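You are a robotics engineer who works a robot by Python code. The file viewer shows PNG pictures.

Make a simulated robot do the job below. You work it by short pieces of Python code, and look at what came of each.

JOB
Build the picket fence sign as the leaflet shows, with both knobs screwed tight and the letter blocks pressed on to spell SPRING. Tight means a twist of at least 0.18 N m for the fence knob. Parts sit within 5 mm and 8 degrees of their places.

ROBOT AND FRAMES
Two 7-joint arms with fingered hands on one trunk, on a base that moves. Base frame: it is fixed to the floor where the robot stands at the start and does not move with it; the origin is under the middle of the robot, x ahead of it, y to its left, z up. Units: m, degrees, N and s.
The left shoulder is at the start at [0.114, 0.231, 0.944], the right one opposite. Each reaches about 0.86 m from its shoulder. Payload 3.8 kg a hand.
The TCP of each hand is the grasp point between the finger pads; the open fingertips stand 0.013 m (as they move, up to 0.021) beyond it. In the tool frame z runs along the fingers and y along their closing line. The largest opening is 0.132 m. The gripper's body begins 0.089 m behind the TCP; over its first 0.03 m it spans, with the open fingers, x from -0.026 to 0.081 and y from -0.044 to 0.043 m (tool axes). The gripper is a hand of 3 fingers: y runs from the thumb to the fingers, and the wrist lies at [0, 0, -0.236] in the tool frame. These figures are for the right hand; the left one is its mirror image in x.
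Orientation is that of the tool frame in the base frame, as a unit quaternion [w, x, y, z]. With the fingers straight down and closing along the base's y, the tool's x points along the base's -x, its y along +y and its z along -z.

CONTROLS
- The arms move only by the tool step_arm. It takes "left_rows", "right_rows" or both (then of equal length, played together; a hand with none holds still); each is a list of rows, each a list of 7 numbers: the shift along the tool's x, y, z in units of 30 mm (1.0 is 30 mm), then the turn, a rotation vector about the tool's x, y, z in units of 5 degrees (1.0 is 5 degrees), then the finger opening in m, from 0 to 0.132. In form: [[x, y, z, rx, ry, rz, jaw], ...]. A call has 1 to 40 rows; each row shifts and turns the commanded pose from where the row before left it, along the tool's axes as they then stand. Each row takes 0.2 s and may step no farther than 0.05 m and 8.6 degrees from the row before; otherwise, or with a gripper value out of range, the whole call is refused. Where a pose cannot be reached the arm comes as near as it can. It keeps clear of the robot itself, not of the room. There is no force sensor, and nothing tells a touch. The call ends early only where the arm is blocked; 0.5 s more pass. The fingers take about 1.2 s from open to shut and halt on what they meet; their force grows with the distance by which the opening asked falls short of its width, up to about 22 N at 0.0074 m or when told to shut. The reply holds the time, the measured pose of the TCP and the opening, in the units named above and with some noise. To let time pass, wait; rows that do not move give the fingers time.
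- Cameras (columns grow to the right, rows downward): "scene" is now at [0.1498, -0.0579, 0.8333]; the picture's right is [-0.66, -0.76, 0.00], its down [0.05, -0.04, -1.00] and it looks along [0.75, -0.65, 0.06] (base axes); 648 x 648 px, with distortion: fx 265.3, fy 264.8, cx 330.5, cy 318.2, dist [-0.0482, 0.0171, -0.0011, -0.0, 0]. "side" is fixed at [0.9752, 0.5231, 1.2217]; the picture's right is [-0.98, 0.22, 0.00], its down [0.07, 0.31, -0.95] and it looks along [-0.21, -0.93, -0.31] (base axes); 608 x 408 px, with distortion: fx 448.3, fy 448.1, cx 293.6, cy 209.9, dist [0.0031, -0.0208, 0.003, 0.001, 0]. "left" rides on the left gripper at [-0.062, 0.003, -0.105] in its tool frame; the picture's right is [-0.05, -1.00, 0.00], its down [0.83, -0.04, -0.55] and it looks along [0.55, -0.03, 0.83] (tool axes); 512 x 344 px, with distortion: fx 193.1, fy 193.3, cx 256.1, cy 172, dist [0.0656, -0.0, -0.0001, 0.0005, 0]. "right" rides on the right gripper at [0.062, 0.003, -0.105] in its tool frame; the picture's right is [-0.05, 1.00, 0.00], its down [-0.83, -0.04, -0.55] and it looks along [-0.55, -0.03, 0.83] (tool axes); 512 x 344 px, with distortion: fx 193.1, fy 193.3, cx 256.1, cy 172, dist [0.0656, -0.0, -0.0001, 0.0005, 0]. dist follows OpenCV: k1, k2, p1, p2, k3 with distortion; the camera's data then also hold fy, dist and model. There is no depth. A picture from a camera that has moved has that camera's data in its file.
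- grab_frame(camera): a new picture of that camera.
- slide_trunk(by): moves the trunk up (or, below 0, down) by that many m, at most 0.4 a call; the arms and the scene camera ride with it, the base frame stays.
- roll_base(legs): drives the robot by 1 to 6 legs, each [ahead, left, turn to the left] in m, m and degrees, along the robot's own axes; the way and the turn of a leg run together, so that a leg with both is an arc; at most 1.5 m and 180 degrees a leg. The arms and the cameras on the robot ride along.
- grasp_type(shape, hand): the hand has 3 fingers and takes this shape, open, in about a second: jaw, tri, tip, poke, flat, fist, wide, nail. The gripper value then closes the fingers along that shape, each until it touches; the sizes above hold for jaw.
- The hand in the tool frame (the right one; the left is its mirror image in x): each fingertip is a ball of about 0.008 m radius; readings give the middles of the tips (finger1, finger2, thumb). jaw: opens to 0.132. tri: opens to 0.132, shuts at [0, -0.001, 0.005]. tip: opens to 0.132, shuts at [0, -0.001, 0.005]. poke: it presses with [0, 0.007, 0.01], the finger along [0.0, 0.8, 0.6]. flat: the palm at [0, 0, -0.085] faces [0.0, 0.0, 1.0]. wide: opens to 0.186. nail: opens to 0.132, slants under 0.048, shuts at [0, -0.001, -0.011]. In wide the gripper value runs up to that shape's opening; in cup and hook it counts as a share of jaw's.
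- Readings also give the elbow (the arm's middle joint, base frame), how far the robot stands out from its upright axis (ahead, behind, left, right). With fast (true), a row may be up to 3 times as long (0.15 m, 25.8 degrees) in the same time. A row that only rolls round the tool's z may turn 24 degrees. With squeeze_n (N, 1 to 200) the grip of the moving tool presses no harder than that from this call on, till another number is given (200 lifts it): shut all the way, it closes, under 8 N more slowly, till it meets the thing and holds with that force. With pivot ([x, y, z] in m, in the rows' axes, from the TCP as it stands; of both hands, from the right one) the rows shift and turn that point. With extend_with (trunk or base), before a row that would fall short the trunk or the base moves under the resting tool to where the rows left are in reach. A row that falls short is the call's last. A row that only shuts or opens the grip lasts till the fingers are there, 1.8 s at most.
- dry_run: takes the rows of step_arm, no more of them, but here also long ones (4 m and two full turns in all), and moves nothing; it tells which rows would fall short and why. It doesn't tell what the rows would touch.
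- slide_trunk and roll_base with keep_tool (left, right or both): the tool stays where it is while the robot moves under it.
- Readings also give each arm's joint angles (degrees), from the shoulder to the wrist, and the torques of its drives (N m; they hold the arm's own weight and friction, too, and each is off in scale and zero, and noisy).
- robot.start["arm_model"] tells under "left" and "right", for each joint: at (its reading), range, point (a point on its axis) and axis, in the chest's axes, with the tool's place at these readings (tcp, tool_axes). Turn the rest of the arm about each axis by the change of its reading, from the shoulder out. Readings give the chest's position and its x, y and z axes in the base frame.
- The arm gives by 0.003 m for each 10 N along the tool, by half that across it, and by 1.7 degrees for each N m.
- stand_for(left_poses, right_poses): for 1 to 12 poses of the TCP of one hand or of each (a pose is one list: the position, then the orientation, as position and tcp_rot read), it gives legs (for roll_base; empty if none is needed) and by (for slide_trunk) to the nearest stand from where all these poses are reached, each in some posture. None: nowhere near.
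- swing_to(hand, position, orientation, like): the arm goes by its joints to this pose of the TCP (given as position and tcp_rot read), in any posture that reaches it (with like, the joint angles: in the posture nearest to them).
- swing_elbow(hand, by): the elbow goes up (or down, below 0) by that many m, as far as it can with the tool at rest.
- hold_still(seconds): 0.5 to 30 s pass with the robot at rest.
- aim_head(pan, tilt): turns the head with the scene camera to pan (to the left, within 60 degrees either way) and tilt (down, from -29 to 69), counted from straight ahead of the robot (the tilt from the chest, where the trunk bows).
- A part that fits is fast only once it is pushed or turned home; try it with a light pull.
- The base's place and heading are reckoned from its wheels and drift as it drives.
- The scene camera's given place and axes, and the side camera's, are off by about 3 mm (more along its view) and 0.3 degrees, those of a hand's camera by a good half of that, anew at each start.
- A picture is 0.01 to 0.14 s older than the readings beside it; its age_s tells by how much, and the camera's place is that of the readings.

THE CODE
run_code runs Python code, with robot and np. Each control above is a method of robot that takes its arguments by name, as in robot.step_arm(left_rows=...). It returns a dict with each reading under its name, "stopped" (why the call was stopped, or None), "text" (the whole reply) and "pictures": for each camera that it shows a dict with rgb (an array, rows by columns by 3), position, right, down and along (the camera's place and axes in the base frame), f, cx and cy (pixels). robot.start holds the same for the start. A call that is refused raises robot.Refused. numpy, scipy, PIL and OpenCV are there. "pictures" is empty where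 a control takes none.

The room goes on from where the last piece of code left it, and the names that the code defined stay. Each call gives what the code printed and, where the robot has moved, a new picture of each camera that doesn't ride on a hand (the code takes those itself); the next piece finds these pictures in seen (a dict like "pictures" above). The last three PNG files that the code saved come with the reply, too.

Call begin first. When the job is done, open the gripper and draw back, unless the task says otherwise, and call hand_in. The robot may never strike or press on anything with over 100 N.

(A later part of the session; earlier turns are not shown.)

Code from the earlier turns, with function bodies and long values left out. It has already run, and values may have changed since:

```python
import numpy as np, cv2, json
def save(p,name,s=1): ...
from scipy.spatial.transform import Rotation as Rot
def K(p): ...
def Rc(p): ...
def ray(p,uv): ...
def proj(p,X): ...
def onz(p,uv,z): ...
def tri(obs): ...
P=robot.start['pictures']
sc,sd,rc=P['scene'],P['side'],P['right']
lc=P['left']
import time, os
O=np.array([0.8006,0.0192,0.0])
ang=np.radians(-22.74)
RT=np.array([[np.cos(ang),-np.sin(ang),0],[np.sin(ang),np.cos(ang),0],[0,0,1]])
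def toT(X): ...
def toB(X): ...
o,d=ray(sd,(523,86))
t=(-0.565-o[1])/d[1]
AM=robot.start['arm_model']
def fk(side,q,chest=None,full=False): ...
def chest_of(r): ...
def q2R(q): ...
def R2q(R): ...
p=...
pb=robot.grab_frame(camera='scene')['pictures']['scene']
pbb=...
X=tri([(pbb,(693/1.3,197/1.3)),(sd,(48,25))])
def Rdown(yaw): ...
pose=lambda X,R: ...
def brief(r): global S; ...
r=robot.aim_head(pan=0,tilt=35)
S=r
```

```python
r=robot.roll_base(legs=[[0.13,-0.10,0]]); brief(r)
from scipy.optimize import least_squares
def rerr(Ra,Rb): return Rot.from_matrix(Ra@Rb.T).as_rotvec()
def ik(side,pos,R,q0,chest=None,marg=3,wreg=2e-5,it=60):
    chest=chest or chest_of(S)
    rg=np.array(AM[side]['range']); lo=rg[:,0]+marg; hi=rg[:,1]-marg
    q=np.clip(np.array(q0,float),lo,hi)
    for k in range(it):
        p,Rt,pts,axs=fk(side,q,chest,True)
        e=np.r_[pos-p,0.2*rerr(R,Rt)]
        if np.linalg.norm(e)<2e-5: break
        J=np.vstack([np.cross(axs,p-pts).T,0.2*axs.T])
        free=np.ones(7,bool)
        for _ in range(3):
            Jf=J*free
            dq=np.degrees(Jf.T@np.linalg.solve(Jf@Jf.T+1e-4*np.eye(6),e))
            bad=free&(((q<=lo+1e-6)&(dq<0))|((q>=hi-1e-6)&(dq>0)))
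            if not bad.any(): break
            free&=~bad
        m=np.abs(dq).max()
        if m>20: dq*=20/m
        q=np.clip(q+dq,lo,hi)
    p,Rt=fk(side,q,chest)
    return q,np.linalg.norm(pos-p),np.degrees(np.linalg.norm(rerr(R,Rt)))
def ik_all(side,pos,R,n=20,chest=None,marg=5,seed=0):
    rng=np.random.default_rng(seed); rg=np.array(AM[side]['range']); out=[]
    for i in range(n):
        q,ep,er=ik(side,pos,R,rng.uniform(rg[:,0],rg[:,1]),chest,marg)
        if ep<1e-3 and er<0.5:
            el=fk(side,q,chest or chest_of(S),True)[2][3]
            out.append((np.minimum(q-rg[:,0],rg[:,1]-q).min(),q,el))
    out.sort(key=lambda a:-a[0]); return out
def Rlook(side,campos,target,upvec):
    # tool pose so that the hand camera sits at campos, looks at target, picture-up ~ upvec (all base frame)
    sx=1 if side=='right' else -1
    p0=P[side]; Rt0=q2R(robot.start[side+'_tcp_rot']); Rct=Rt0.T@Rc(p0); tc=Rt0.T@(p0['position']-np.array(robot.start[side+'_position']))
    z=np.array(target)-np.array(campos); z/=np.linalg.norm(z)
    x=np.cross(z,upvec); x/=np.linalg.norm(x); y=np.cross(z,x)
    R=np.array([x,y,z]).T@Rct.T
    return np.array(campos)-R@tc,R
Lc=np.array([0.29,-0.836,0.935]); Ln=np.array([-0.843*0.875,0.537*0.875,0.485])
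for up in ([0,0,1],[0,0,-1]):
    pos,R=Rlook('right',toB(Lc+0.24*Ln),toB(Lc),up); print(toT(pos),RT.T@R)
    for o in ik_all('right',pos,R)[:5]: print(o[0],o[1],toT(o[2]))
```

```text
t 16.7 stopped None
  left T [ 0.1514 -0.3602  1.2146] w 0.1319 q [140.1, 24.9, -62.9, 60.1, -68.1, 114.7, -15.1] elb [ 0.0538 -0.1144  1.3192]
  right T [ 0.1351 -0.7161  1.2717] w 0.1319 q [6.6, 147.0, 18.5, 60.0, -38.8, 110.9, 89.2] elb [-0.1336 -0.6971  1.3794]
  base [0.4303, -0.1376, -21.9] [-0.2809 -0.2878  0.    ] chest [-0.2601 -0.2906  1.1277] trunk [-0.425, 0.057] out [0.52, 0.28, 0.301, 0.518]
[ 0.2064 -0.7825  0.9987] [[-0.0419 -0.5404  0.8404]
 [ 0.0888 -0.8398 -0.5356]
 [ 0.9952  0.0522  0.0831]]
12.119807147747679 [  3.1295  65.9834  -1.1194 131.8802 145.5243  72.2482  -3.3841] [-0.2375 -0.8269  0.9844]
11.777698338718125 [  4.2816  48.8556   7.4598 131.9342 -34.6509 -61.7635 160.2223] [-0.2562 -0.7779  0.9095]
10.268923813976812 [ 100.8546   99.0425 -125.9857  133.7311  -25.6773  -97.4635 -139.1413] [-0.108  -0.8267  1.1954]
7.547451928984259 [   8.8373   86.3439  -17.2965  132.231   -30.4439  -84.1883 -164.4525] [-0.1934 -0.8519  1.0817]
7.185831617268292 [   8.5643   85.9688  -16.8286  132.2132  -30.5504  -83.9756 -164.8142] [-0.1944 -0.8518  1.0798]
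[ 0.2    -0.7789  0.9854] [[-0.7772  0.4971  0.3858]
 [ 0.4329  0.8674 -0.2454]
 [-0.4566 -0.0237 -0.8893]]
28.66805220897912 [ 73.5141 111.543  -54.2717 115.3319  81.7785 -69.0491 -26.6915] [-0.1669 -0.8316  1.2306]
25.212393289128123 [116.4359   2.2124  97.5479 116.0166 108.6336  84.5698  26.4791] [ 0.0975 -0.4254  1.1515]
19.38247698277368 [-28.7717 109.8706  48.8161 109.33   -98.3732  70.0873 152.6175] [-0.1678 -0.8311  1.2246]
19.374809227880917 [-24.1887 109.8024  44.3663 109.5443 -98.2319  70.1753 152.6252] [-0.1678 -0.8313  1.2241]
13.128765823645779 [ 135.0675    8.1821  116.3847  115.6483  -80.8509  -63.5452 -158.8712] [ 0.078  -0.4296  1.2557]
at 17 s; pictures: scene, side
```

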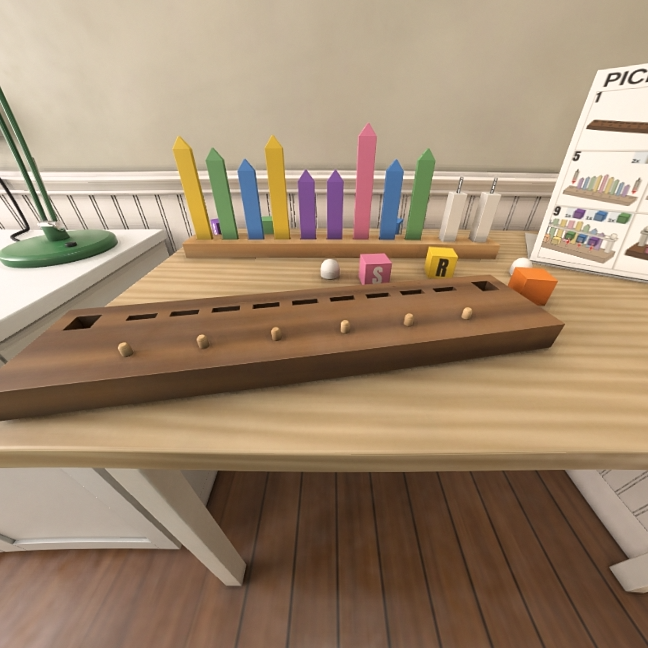

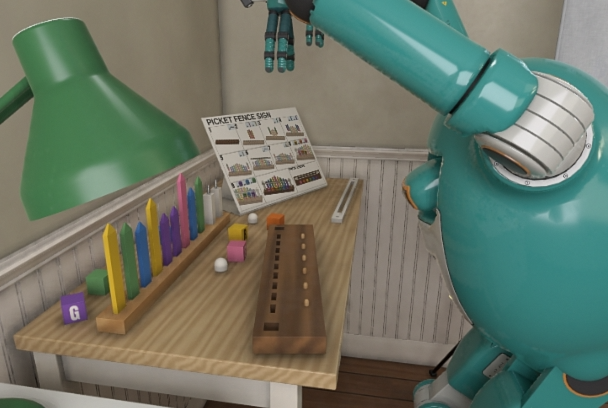

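```python
CMD={}; JAW={'left':0.132,'right':0.132}
def meas(side,r=None):
    r=r or S; return np.array(r[side+'_position'],float),q2R(r[side+'_tcp_rot'])
def sync(side): CMD[side]=meas(side)
for s in ('left','right'): sync(s)
def mkrows(p0,R0,p1,R1,jaw,step=0.03,astep=6,n=None):
    rv=Rot.from_matrix(R0.T@R1).as_rotvec()
    if n is None: n=max(1,int(np.ceil(np.linalg.norm(p1-p0)/step-1e-9)),int(np.ceil(np.degrees(np.linalg.norm(rv))/astep-1e-9)))
    rows=[];R=R0
    for i in range(n):
        d=R.T@((p1-p0)/n)
        rows.append([float(v) for v in np.r_[d/0.03,np.degrees(rv/n)/5,jaw]])
        R=R@Rot.from_rotvec(rv/n).as_matrix()
    return rows
def play(side,rows,**kw):
    global S
    for i in range(0,len(rows),40):
        r=robot.step_arm(**{side+'_rows':rows[i:i+40]},**kw); S=r
        p,R=CMD[side]
        for w in rows[i:i+40]:
            p=p+R@np.array(w[:3])*0.03; R=R@Rot.from_rotvec(np.radians(np.array(w[3:6])*5)).as_matrix()
        CMD[side]=(p,R); JAW[side]=rows[i:i+40][-1][6]
        extra=r['text'].split('head pan, tilt')[-1].split('\n')[1:]
        first=r['text'].split('clock:')[0].strip()
        if r['stopped'] or extra or first:
            print('!! stopped',r['stopped'],first,extra)
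            if r['stopped']: return False
    return True
def err(side):
    p,R=meas(side); return RT.T@(p-CMD[side][0])*1000,np.degrees(RT.T@rerr(R,CMD[side][1]))
def goB(side,p1,R1=None,jaw=None,step=0.03,astep=6,dry=False,**kw):
    p0,R0=CMD[side]; R1=R0 if R1 is None else R1; jaw=JAW[side] if jaw is None else jaw
    rows=mkrows(p0,R0,np.array(p1,float),R1,jaw,step,astep)
    if dry: return robot.dry_run(**{side+'_rows':mkrows(p0,R0,np.array(p1,float),R1,jaw,n=min(len(rows),40))})
    return play(side,rows,**kw)
def go(side,X,R1=None,**kw): return goB(side,toB(X),R1,**kw)
def st(side):
    e=err(side); print(side,'T',toT(meas(side)[0]),'err mm',e[0].round(1),'deg',e[1].round(2),'w',S[side+'_gripper_width'],'q',S[side+'_joint angles'],'elb',toT(S[side+'_elbow']).round(2))
def grab(cam): return robot.grab_frame(camera=cam)['pictures'][cam]
pos,R=Rlook('right',toB(Lc+0.27*Ln),toB(Lc),[0,0,-1])
print(goB('right',pos,R,dry=True)['text'])
ok=goB('right',pos,R); st('right')
p=grab('right'); save(p['rgb'][::-1,::-1].copy(),'a.png',3)
```

```text
every row is in reach
right fingertips at the last pose, as now bent (base frame): [[0.723, -0.705, 0.987], [0.736, -0.721, 0.998], [0.611, -0.803, 0.997]]
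right T [ 0.1802 -0.7646  1.0002] err mm [2.3 0.2 0.2] deg [ 0.11  0.14 -0.26] w 0.1319 q [38.8, 120.6, -22.1, 118.3, -91.2, 62.7, 155.8] elb [-0.18 -0.81  1.28]
at 19 s; pictures: scene, side, a.png
```

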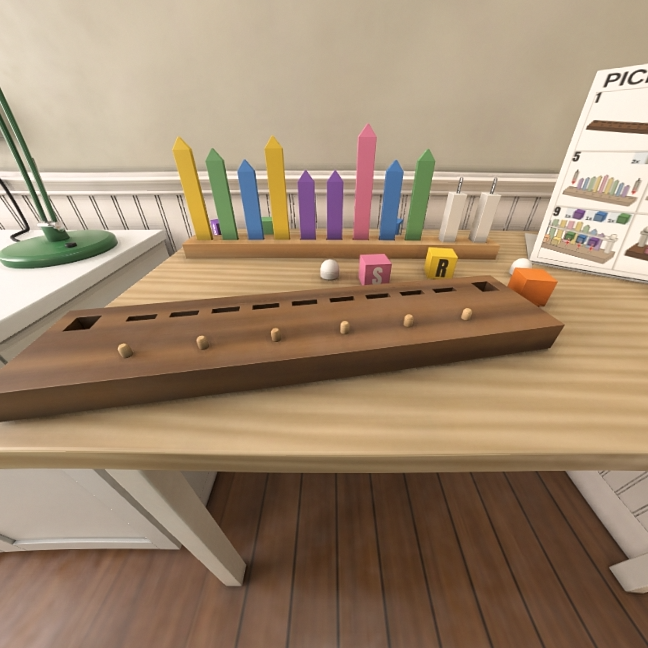

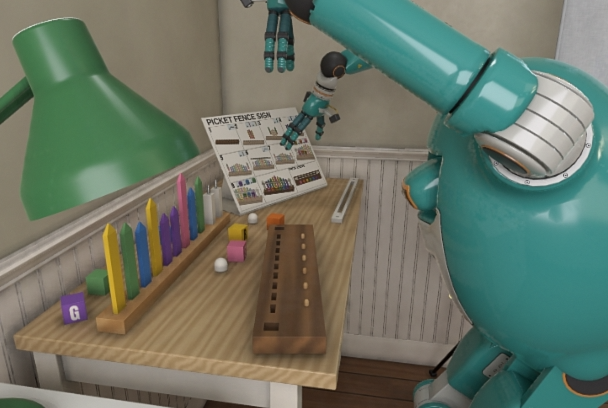

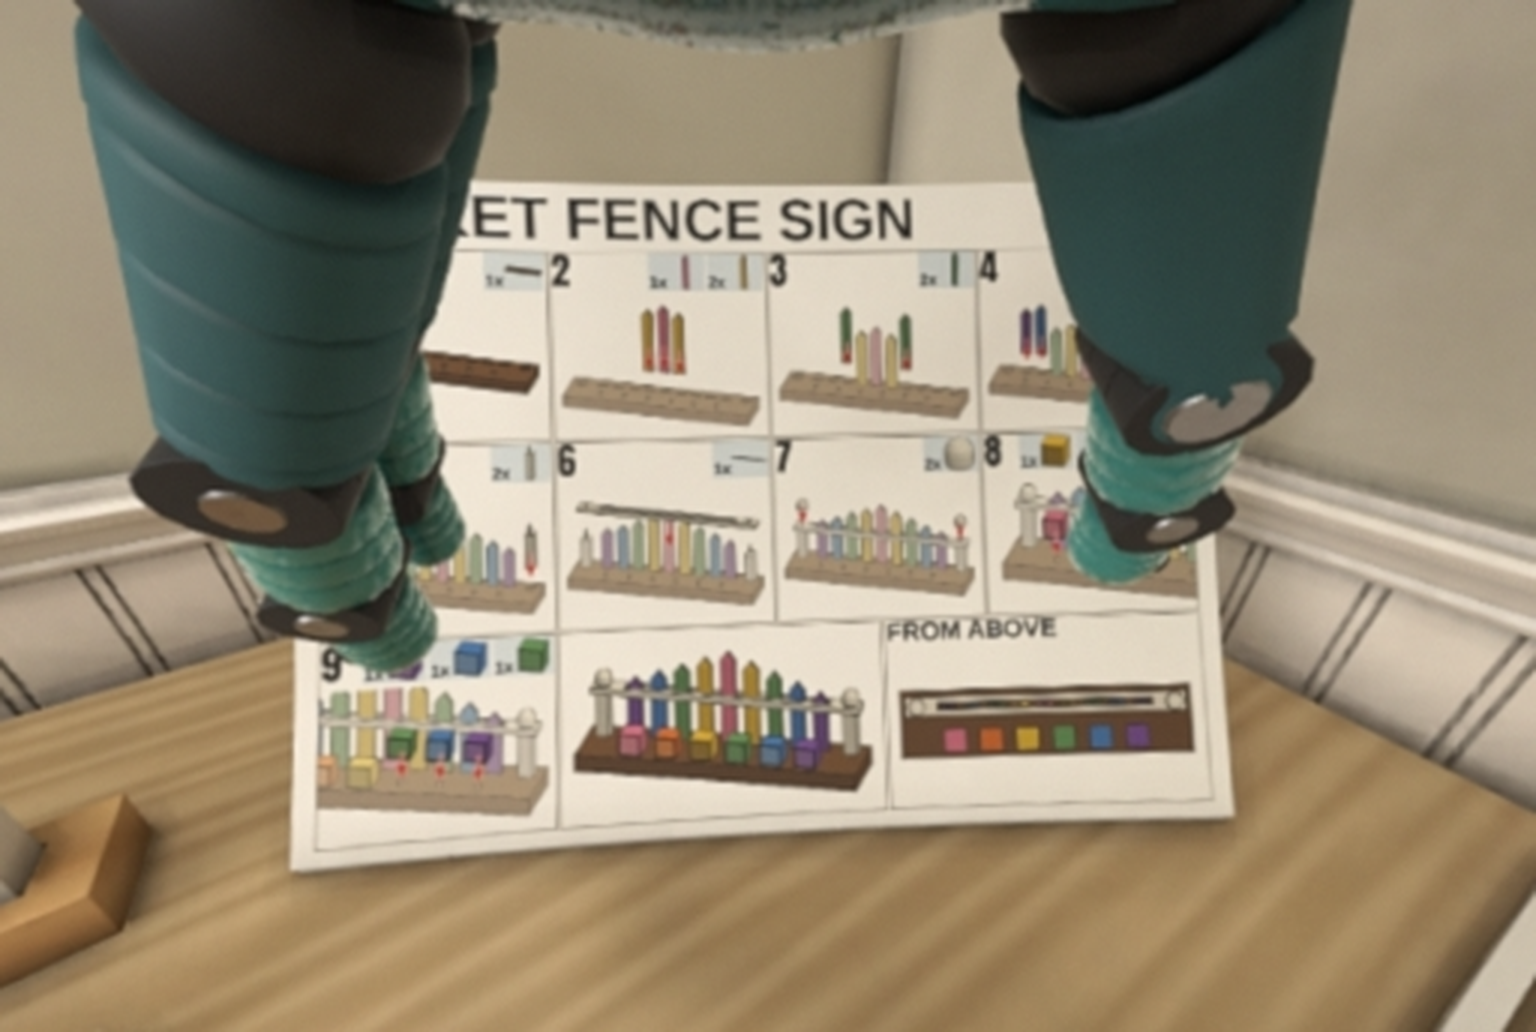

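```python
Lr=np.array([-0.537,-0.843,0]); Lu=np.cross(Ln,Lr); Lu*=np.sign(Lu[2])
ims=[]
for k,off in enumerate([-0.11,0.11]):
    c=Lc+off*Lr+0.03*Lu
    pos,R=Rlook('right',toB(c+0.205*Ln),toB(c),[0,0,-1])
    print(toT(pos),goB('right',pos,R,dry=True)['text'])
    ok=goB('right',pos,R); st('right')
    p=grab('right'); save(p['rgb'][::-1,::-1][40:330,110:400].copy(),'ab'[k]+'.png',4)
```

```text
[ 0.2971 -0.7105  0.9947] every row is in reach
right fingertips at the last pose, as now bent (base frame): [[0.853, -0.701, 0.981], [0.867, -0.717, 0.992], [0.741, -0.799, 0.991]]
right T [ 0.2986 -0.7118  0.994 ] err mm [ 1.4 -1.4 -0.7] deg [ 0.06  0.29 -0.03] w 0.132 q [68.8, 77.8, -28.6, 99.1, -116.8, 96.8, 150.7] elb [-0.04 -0.8   1.11]
[ 0.179  -0.8959  0.9947] every row is in reach
right fingertips at the last pose, as now bent (base frame): [[0.673, -0.826, 0.981], [0.686, -0.843, 0.992], [0.561, -0.925, 0.991]]
right T [ 0.1792 -0.8973  0.9952] err mm [ 0.2 -1.4  0.5] deg [ 0.05  0.07 -0.  ] w 0.1319 q [39.3, 126.5, -39.4, 99.8, -75.1, 47.1, 127.2] elb [-0.2  -0.81  1.3 ]
at 23 s; pictures: scene, side, a.png, b.png
```

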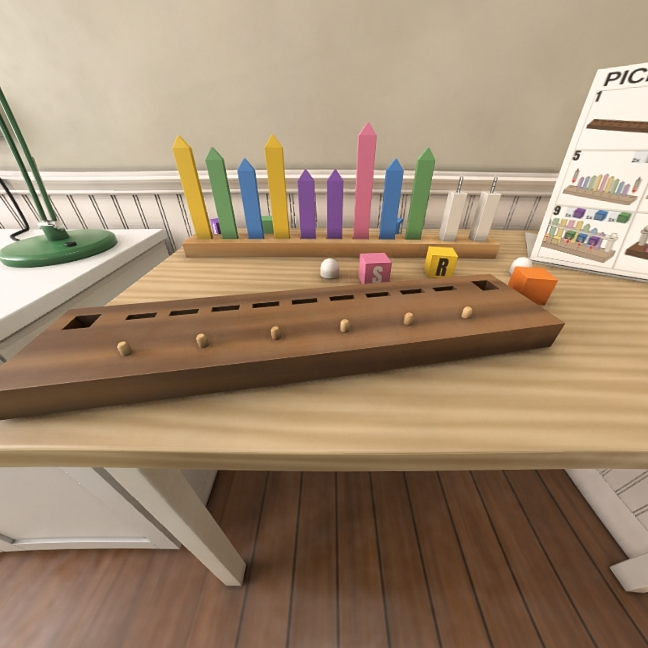

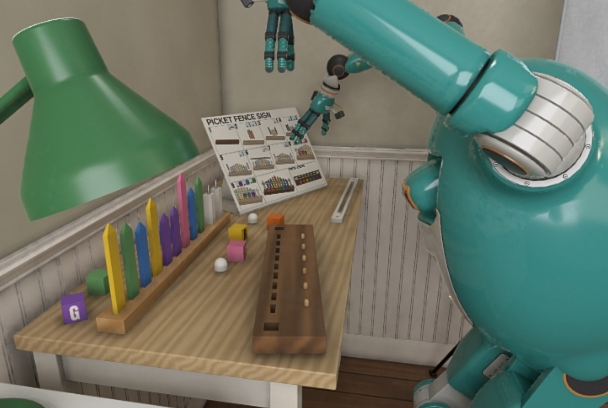

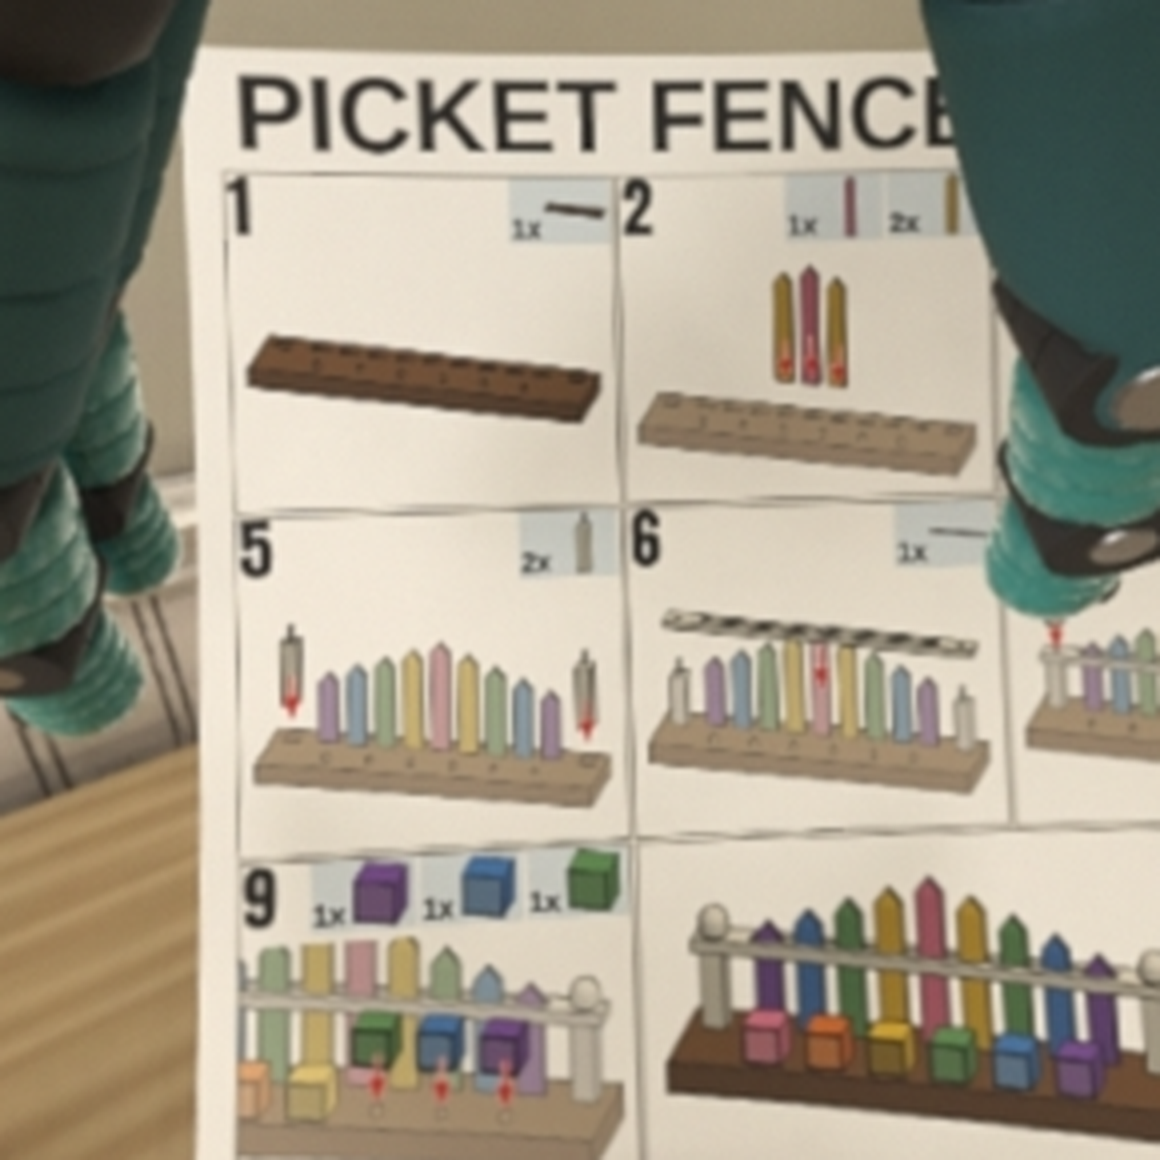

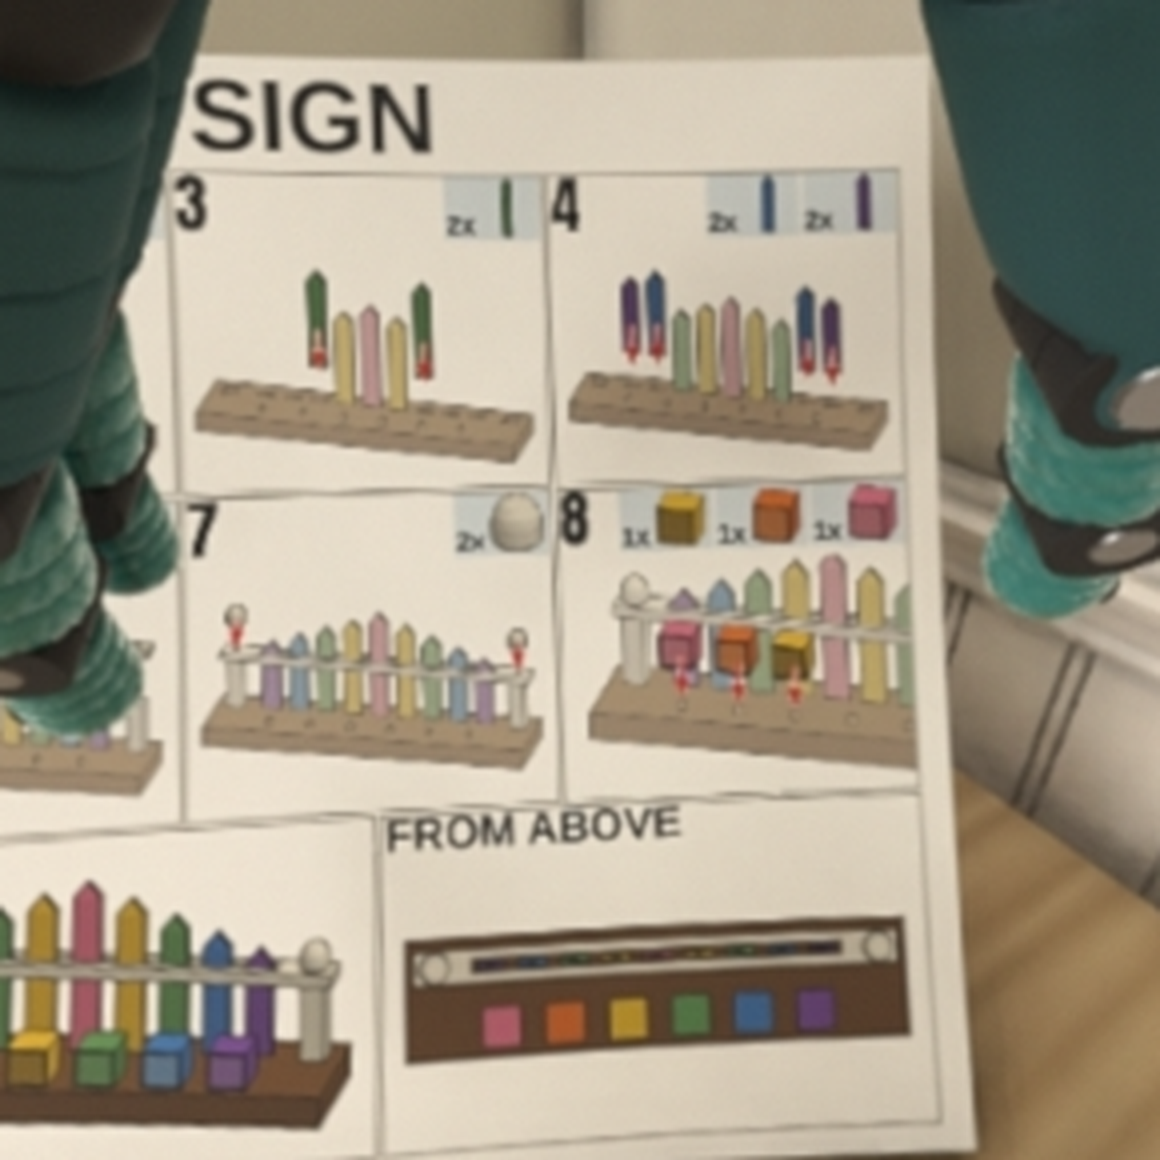

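```python
ok=go('right',[0.12,-0.70,1.08],Rdown(0)); st('right')
for side in ('right','left'):
  for yaw in (0,90,-90,180):
    line=[]
    for X in ([0.12,-0.1,0.95],[0.17,-0.5,0.95],[0.37,-0.6,0.92],[0.37,-0.08,0.97],[0.45,-0.1,0.82],[0.45,-0.5,0.82],[0.06,-0.15,0.85],[0.06,-0.85,0.82]):
        o=ik_all(side,toB(X),Rdown(yaw),n=10)
        line.append('%5.0f'%o[0][0] if o else '    -')
    print(side,yaw,''.join(line))
```

```text
right T [ 0.1211 -0.7004  1.0764] err mm [ 1.1 -0.4 -3.6] deg [-0.07  0.34  0.01] w 0.1319 q [18.4, 127.1, 8.6, 102.0, -53.6, 87.5, 111.0] elb [-0.16 -0.78  1.31]
right 0     5   13   29    -    -    -    6   40
right 90     6    5   13    -    -    -    -   35
right -90    19   15   28    -    -    -   20   17
right 180     5    8   25    -    -    -    5   40
left 0     7    9    -   19    -    -    6    -
left 90     5    5    -   13    -    -    -    -
left -90    16   23    -   22    -    -   11    -
left 180    20    6    -   21    -    -    6    -
at 25 s; pictures: scene, side
```

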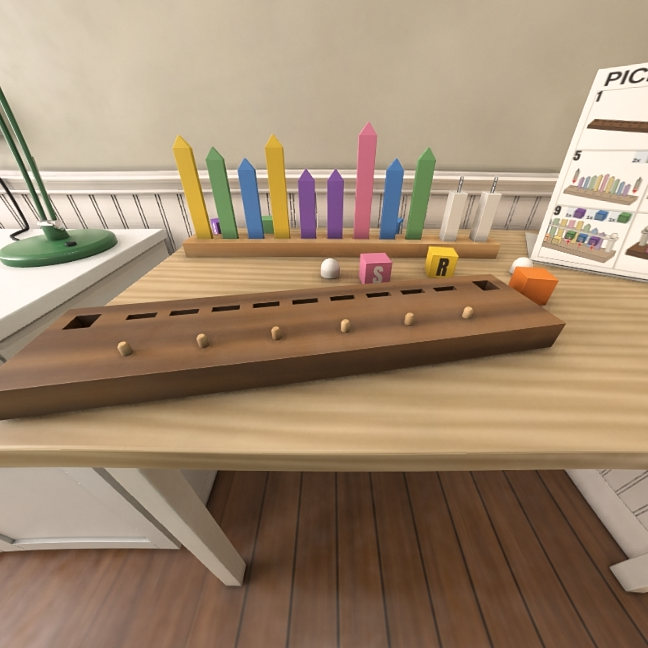

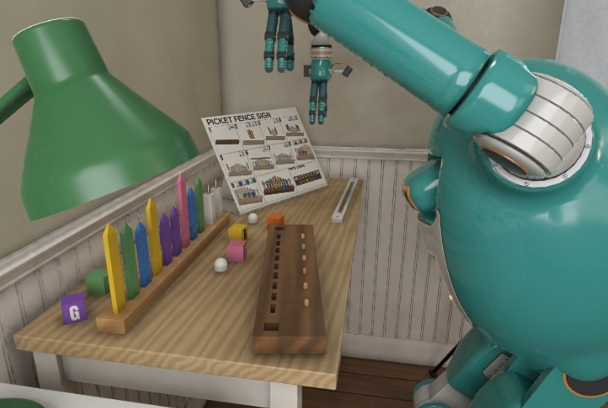

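```python
for i in range(3):
    S=robot.hold_still(seconds=0.5); st('right'); print(S['chest position'],S['right_joint torques'])
ps=grab('side'); save(ps['rgb'][10:140,270:380].copy(),'a.png',7)
S=robot.aim_head(pan=-45,tilt=-15)
p=grab('scene'); save(p,'b.png',1.6)
```

```text
right T [ 0.1209 -0.7006  1.0762] err mm [ 0.9 -0.6 -3.8] deg [ 0.07  0.25 -0.1 ] w 0.1319 q [18.5, 127.0, 8.5, 102.0, -53.6, 87.5, 111.1] elb [-0.16 -0.78  1.31]
[0.4492, -0.1491, 1.1268] [9.11, 10.58, 6.9, -3.95, 0.0, -0.01, 0.04]
right T [ 0.121  -0.7007  1.0762] err mm [ 1.  -0.7 -3.8] deg [ 0.07  0.25 -0.1 ] w 0.1319 q [18.5, 127.0, 8.5, 102.0, -53.6, 87.5, 111.1] elb [-0.16 -0.78  1.31]
[0.4492, -0.1491, 1.1268] [8.76, 10.91, 7.14, -3.88, 0.03, 0.0, 0.03]
right T [ 0.121  -0.7007  1.0762] err mm [ 1.  -0.7 -3.8] deg [ 0.07  0.25 -0.1 ] w 0.1319 q [18.5, 127.0, 8.5, 102.0, -53.6, 87.5, 111.1] elb [-0.16 -0.78  1.31]
[0.4492, -0.1491, 1.1268] [8.4, 11.22, 7.11, -3.86, 0.05, -0.01, 0.01]
at 28 s; pictures: scene, side, a.png, b.png
```

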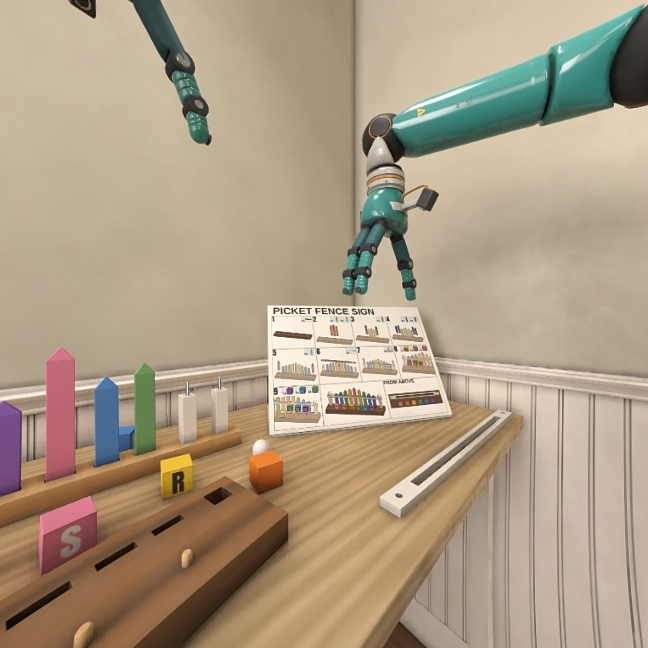

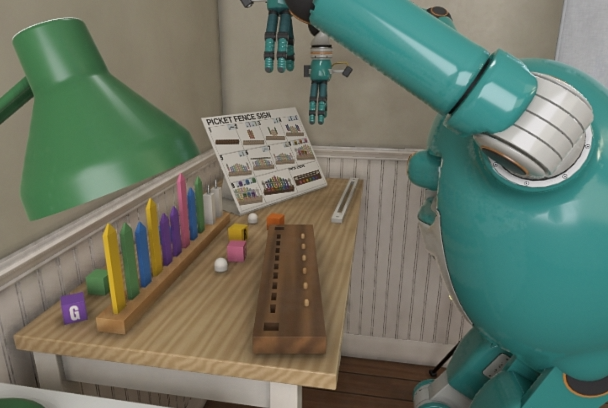

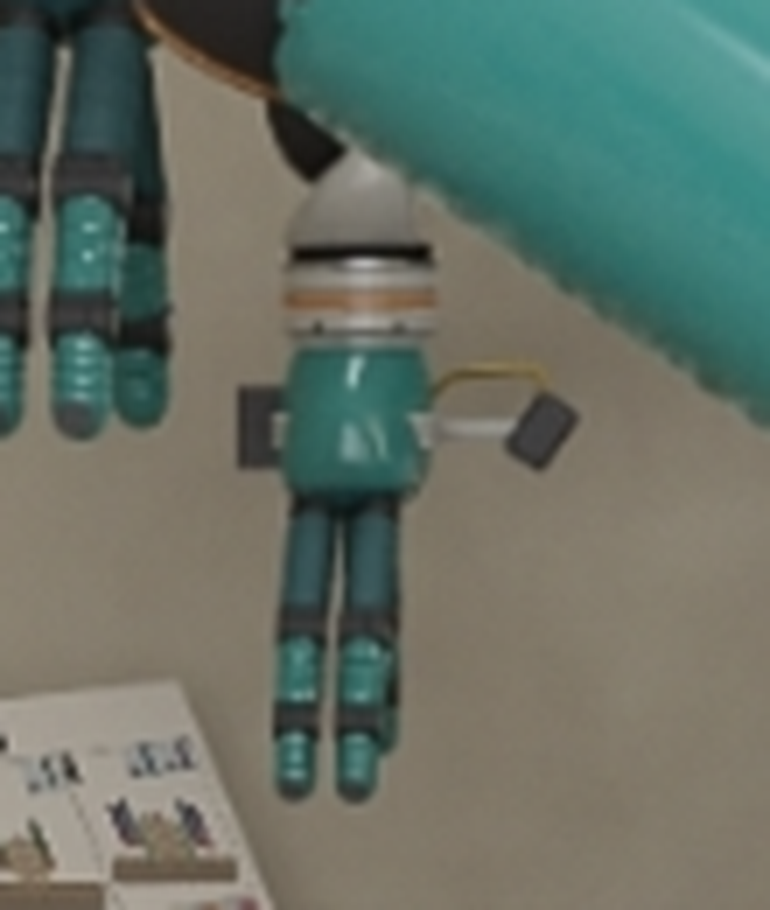

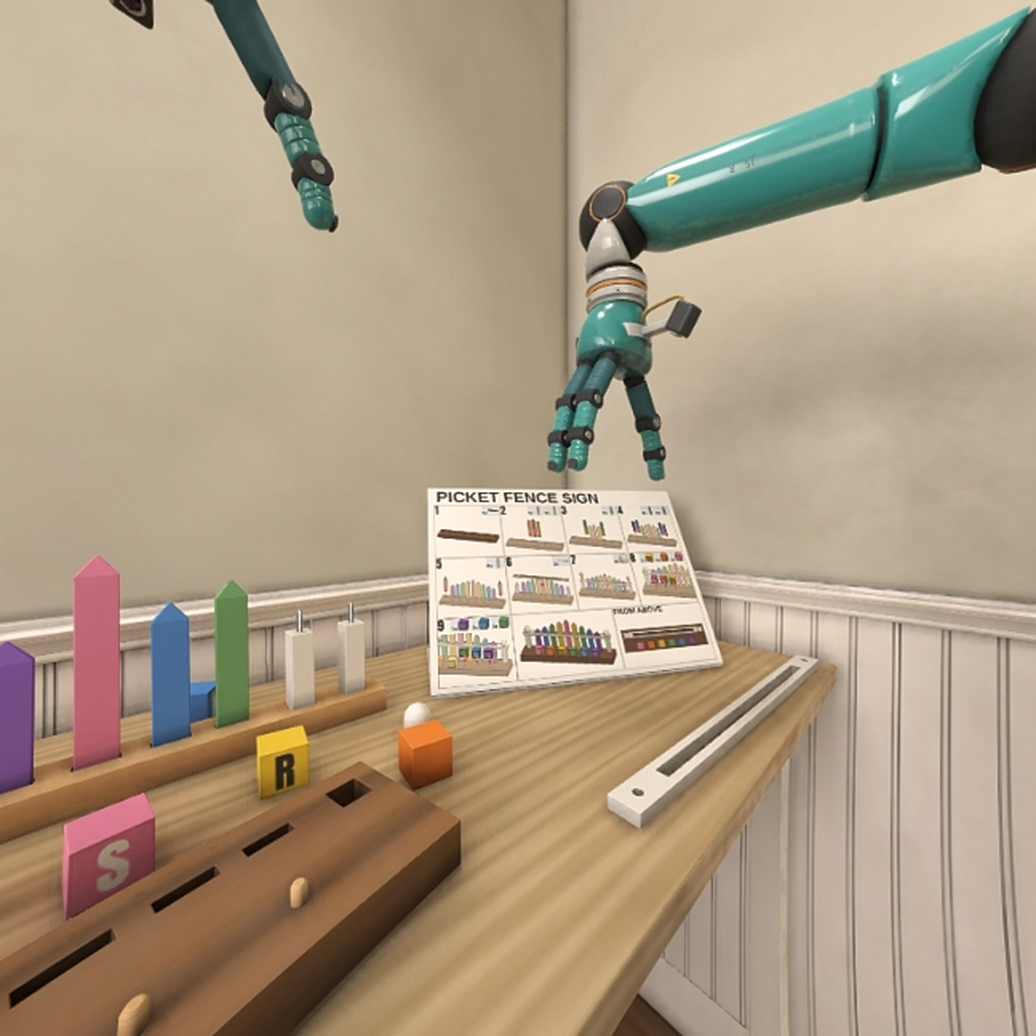

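```python
play('right',[[0,0,0,0,0,0,0.132]]); st('right')
play('right',[[0,0,0,0,0,0,0.132]]*5); st('right')
for d in ([0,0,.001],[0,0,.001],[0,0,.002],[0,0,-.001],[0,0,-.003],[0.001,0,0],[0.001,0,0],[0,.001,0],[0,.001,0],[0,0,-0.03],[0,0,0.03],[0,0.05,0],[0,-0.05,0]):
    go('right',toT(CMD['right'][0])+np.array(d)); e=err('right'); print(d,e[0].round(1),e[1].round(2),S['clock'],S['chest position'])
```

```text
right T [ 0.121  -0.7007  1.0762] err mm [ 1.  -0.7 -3.8] deg [ 0.07  0.25 -0.1 ] w 0.1319 q [18.5, 127.0, 8.5, 102.0, -53.6, 87.5, 111.1] elb [-0.16 -0.78  1.31]
right T [ 0.121  -0.7007  1.0762] err mm [ 1.  -0.7 -3.8] deg [ 0.07  0.25 -0.1 ] w 0.1319 q [18.5, 127.0, 8.5, 102.0, -53.6, 87.5, 111.1] elb [-0.16 -0.78  1.31]
[0, 0, 0.001] [ 1.5 -0.8 -2.1] [ 0.07  0.25 -0.1 ] 29.6 [0.4492, -0.1491, 1.1268]
[0, 0, 0.001] [ 1.3  0.2 -2.5] [ 0.07  0.25 -0.1 ] 29.9 [0.4492, -0.1491, 1.1268]
[0, 0, 0.002] [ 0.7 -1.7 -3.4] [ 0.07  0.25 -0.1 ] 30.4 [0.4492, -0.1491, 1.1268]
[0, 0, -0.001] [ 1.2 -0.5 -1.5] [ 0.07  0.25 -0.1 ] 30.9 [0.4492, -0.1491, 1.1268]
[0, 0, -0.003] [ 1.3 -0.9 -0.6] [ 0.07  0.25 -0.1 ] 31.5 [0.4491, -0.1492, 1.1268]
[0.001, 0, 0] [ 1.3 -1.6 -1. ] [ 0.07  0.25 -0.1 ] 32.1 [0.4493, -0.1491, 1.1268]
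[0.001, 0, 0] [ 0.9 -1.8 -1.2] [ 0.07  0.25 -0.1 ] 32.6 [0.4492, -0.1491, 1.1268]
[0, 0.001, 0] [ 0.4 -2.  -1. ] [ 0.07  0.25 -0.1 ] 33.0 [0.4492, -0.1491, 1.1268]
[0, 0.001, 0] [ 0.2 -0.1 -1.6] [ 0.07  0.25 -0.1 ] 33.5 [0.4492, -0.1491, 1.1268]
[0, 0, -0.03] [ 0.5 -1.4 -0.9] [ 0.07  0.25 -0.1 ] 34.2 [0.4492, -0.1493, 1.1268]
[0, 0, 0.03] [ 1.4 -2.6 -2. ] [ 0.07  0.25 -0.1 ] 34.9 [0.4491, -0.1488, 1.1268]
[0, 0.05, 0] [-0.2 -2.4 -1.9] [ 0.04  0.36 -0.1 ] 35.7 [0.4491, -0.1492, 1.1268]
[0, -0.05, 0] [ 0.7 -1.4 -1.8] [ 0.2   0.16 -0.1 ] 36.5 [0.4478, -0.1478, 1.1288]
at 36 s; pictures: scene, side
```

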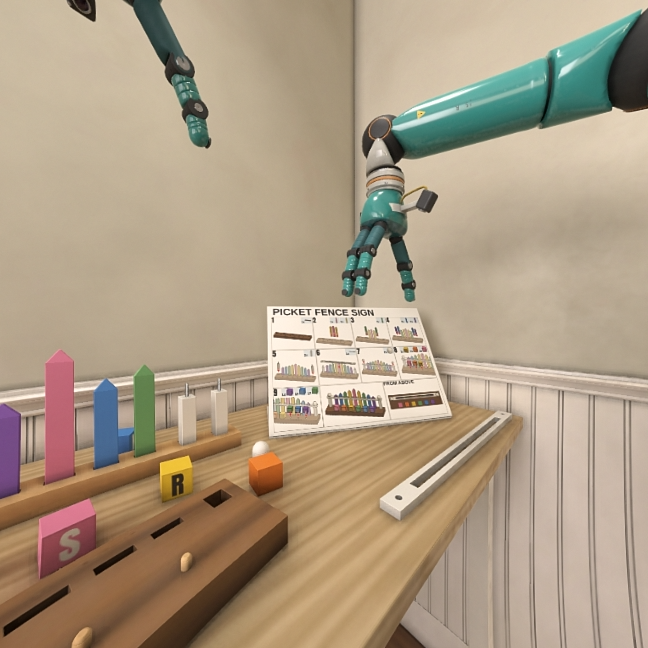

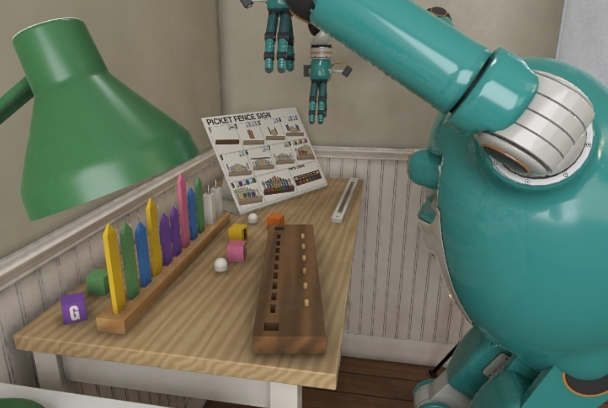

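```python
go('right',[0.12,-0.60,0.95],Rdown(0))
log=[]
for d in ([0,0,0],[0,0.001,0],[0,0.001,0],[0,0.001,0],[0,0.001,0],[0,0.001,0],[0,-0.001,0],[0,-0.001,0],[0,-0.001,0],[0,-0.0005,0],[0,-0.0005,0],[0,0.02,0],[0,-0.02,0],[0,-0.02,0],[0,0.02,0]):
    go('right',toT(CMD['right'][0])+np.array(d)); e=err('right'); p=grab('right')
    log.append((CMD['right'],meas('right'),p,S['right_joint angles'],chest_of(S)))
    f=fk('right',S['right_joint angles'],log[0][4])[0]
    print(d,'meas',e[0].round(1),'cam',(RT.T@(p['position']-CMD['right'][0])*1000).round(1),'fk',(RT.T@(f-CMD['right'][0])*1000).round(1),p['along'],p['age_s'])
g0=cv2.cvtColor(log[0][2]['rgb'],cv2.COLOR_RGB2GRAY)
save(log[0][2],'a.png',2.5)
mask=np.zeros_like(g0); mask[60:260,170:350]=255
pts=cv2.goodFeaturesToTrack(g0,60,0.02,6,mask=mask)
for l in log:
    g=cv2.cvtColor(l[2]['rgb'],cv2.COLOR_RGB2GRAY)
    p2,s_,_=cv2.calcOpticalFlowPyrLK(g0,g,pts,None,winSize=(15,15))
    print(((toT(l[0][0])-toT(log[0][0][0]))*1000).round(1),np.median((p2-pts)[:,0],0))
```

```text
[0, 0, 0] meas [ 2.6 -1.9  0.6] cam [-60.2   2.3 105.7] fk [ 1.2 -1.3  0.6] [ 0.4967 -0.2389 -0.8344] 0.101
[0, 0.001, 0] meas [ 1.9 -2.6 -0.4] cam [-58.3   2.2 104.9] fk [ 1.1 -2.3 -0.4] [ 0.4969 -0.2398 -0.834 ] 0.099
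[0, 0.001, 0] meas [ 1.6 -1.2  0.8] cam [-60.5   3.8 106.1] fk [ 0.3 -0.3 -0.3] [ 0.4978 -0.2397 -0.8336] 0.114
[0, 0.001, 0] meas [ 1.  -0.7  0.4] cam [-59.3   1.8 104.4] fk [ 1.  -1.  -0.5] [ 0.4974 -0.2384 -0.8341] 0.096
[0, 0.001, 0] meas [ 1.3 -2.2  0.7] cam [-59.5   3.5 104.7] fk [ 1.  -1.2 -0.2] [ 0.498  -0.2391 -0.8336] 0.095
[0, 0.001, 0] meas [ 1.4 -0.4  0.3] cam [-60.8   3.  106.4] fk [ 0.5 -0.9 -0.4] [ 0.4965 -0.239  -0.8344] 0.093
[0, -0.001, 0] meas [ 1.9 -1.7 -2. ] cam [-59.4   2.4 104.7] fk [ 1.  -0.8 -1.7] [ 0.4961 -0.2391 -0.8347] 0.108
[0, -0.001, 0] meas [ 1.  -1.4 -0.6] cam [-60.3   3.2 105.1] fk [ 0.3 -1.  -1.3] [ 0.4975 -0.2384 -0.8341] 0.123
[0, -0.001, 0] meas [ 0.3 -1.3  0.3] cam [-60.1   3.  104.9] fk [ 1.3 -0.9 -0.8] [ 0.4984 -0.2386 -0.8335] 0.122
[0, -0.0005, 0] meas [ 1.1 -2.3 -0.6] cam [-60.5   2.  104.7] fk [ 0.6 -1.3 -0.8] [ 0.4978 -0.2393 -0.8337] 0.12
[0, -0.0005, 0] meas [ 1.1 -1.8 -0.6] cam [-60.5   2.6 104.7] fk [ 0.8 -1.1 -0.8] [ 0.4977 -0.2393 -0.8337] 0.119
[0, 0.02, 0] meas [ 0.8 -1.6 -0.8] cam [-60.8   1.8 105. ] fk [ 0.5 -2.2  1.1] [ 0.497  -0.2409 -0.8337] 0.1
[0, -0.02, 0] meas [ 0.6 -0.7 -1.8] cam [-59.7   2.7 102.9] fk [ 0.6 -0.9  0.4] [ 0.4968 -0.2386 -0.8344] 0.098
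[0, -0.02, 0] meas [ 3.1 -0.7 -1.7] cam [-59.1   3.6 103.2] fk [ 1.9 -0.8  0.5] [ 0.498  -0.2379 -0.834 ] 0.097
[0, 0.02, 0] meas [ 1.1 -0.7 -0.9] cam [-59.5   2.6 104.6] fk [ 0.9 -1.   0.4] [ 0.4965 -0.2419 -0.8337] 0.095
[0. 0. 0.] [0. 0.]
[-0.  1.  0.] [-0.145   0.2122]
[-0.  2.  0.] [-1.7111 -0.0126]
[-0.  3.  0.] [-2.065   0.0349]
[-0.  4.  0.] [-2.4522  0.3297]
[-0.  5.  0.] [-3.3693  0.3111]
[-0.  4.  0.] [-3.2285  0.5416]
[-0.  3.  0.] [-2.5796  0.6941]
[-0.  2.  0.] [-1.8375  0.3032]
[-0.   1.5  0. ] [-1.3412  0.305 ]
[-0.  1.  0.] [-1.0283  0.5351]
[-0. 21.  0.] [-12.6749   1.0243]
[-0.  1.  0.] [-0.7575  1.2973]
[ -0. -19.   0.] [11.1825  0.0112]
[-0.  1.  0.] [-1.0971  1.1766]
at 46 s; pictures: scene, side, a.png
```

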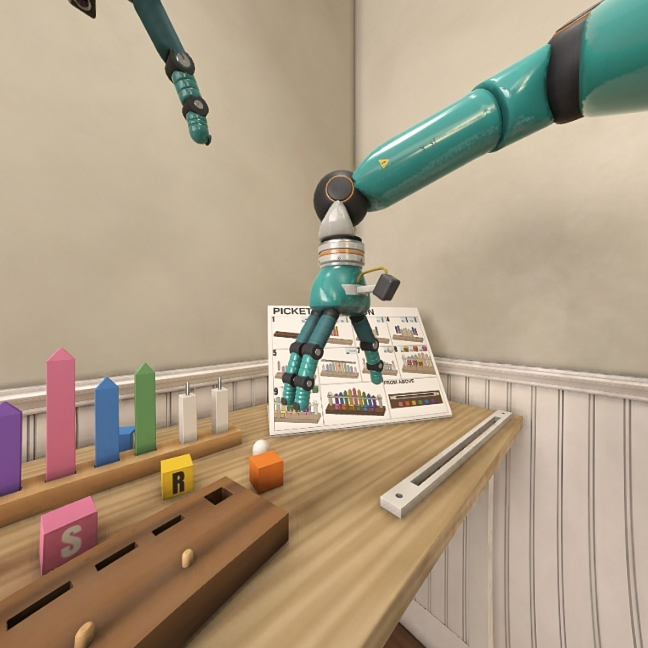

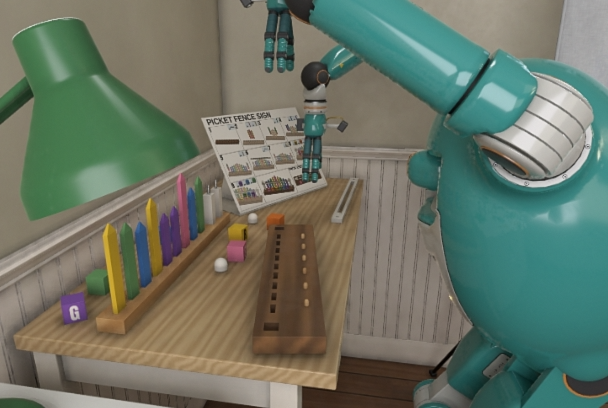

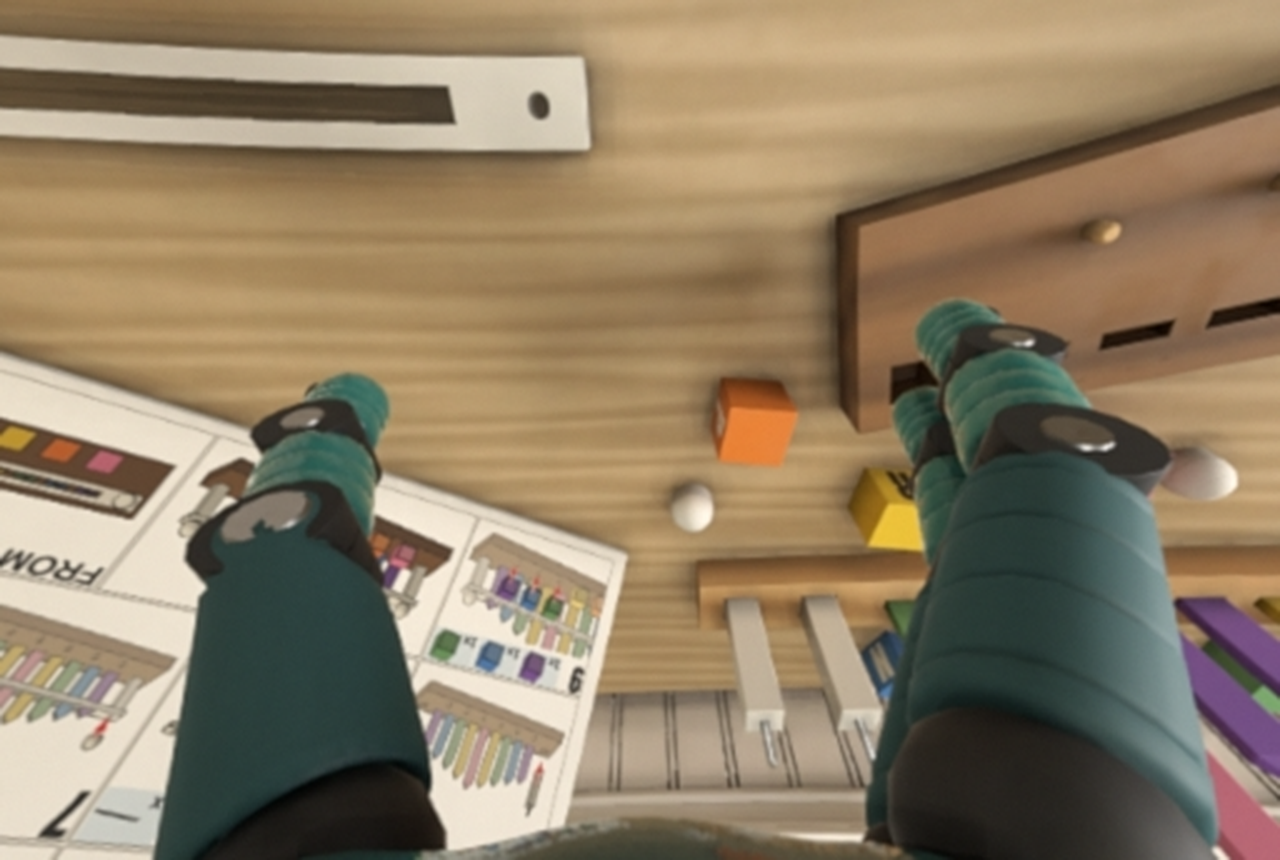

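```python
def jaw(side,w,n=1,**kw): return play(side,[[0,0,0,0,0,0,float(w)]]*n,**kw)
def crop(p,c,h,s):
    im=p['rgb'] if isinstance(p,dict) else p
    M=np.array([[s,0,-(c[0]-h[0])*s+ (s-1)/2],[0,s,-(c[1]-h[1])*s+(s-1)/2]],float)
    return cv2.warpAffine(im,M,(int(2*h[0]*s),int(2*h[1]*s)),flags=cv2.INTER_CUBIC)
go('right',[0.10,-0.50,0.97],Rdown(-45))
S=robot.aim_head(pan=-45,tilt=0)
rows1=[];rows2=[]
for sh,w in (('jaw',0.008),('tip',0.008),('tri',0.026),('nail',0.026)):
    S=robot.grasp_type(shape=sh,hand='right'); JAW['right']=0.132
    jaw('right',w); S=robot.hold_still(seconds=0.5)
    print(sh,S['right_gripper_width'],S['right_fingertips'])
    p=grab('scene'); c=proj(p,meas('right')[0]+[0,0,0.045])[0]
    rows1.append(crop(p,c,(60,85),3)); rows2.append(crop(grab('right'),(256,200),(120,140),1.5))
save(np.vstack([np.hstack(rows1),np.hstack(rows2)]),'a.png')
S=robot.grasp_type(shape='jaw',hand='right'); JAW['right']=0.132; st('right')
```

```text
jaw 0.0078 [[0.0123, 0.0118, 0.0049], [-0.0117, 0.012, 0.0054], [-0.0002, -0.0136, 0.004]]
tip 0.0083 [[0.0119, 0.0131, 0.005], [-0.0121, 0.0117, 0.0052], [-0.0009, -0.013, 0.004]]
tri 0.027 [[0.012, 0.021, 0.0053], [-0.0118, 0.0214, 0.0043], [-0.0001, -0.022, 0.0039]]
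nail 0.0247 [[0.0123, 0.0209, -0.01], [-0.012, 0.0211, -0.0103], [-0.0003, -0.0221, -0.0117]]
right T [ 0.1061 -0.5249  0.9656] err mm [  6.1 -24.9  -4.4] deg [ 0.04  0.23 10.  ] w 0.1301 q [-11.1, 146.6, 30.4, 121.2, -51.1, 56.2, 172.6] elb [-0.08 -0.7   1.35]
at 66 s; pictures: scene, side, a.png
```

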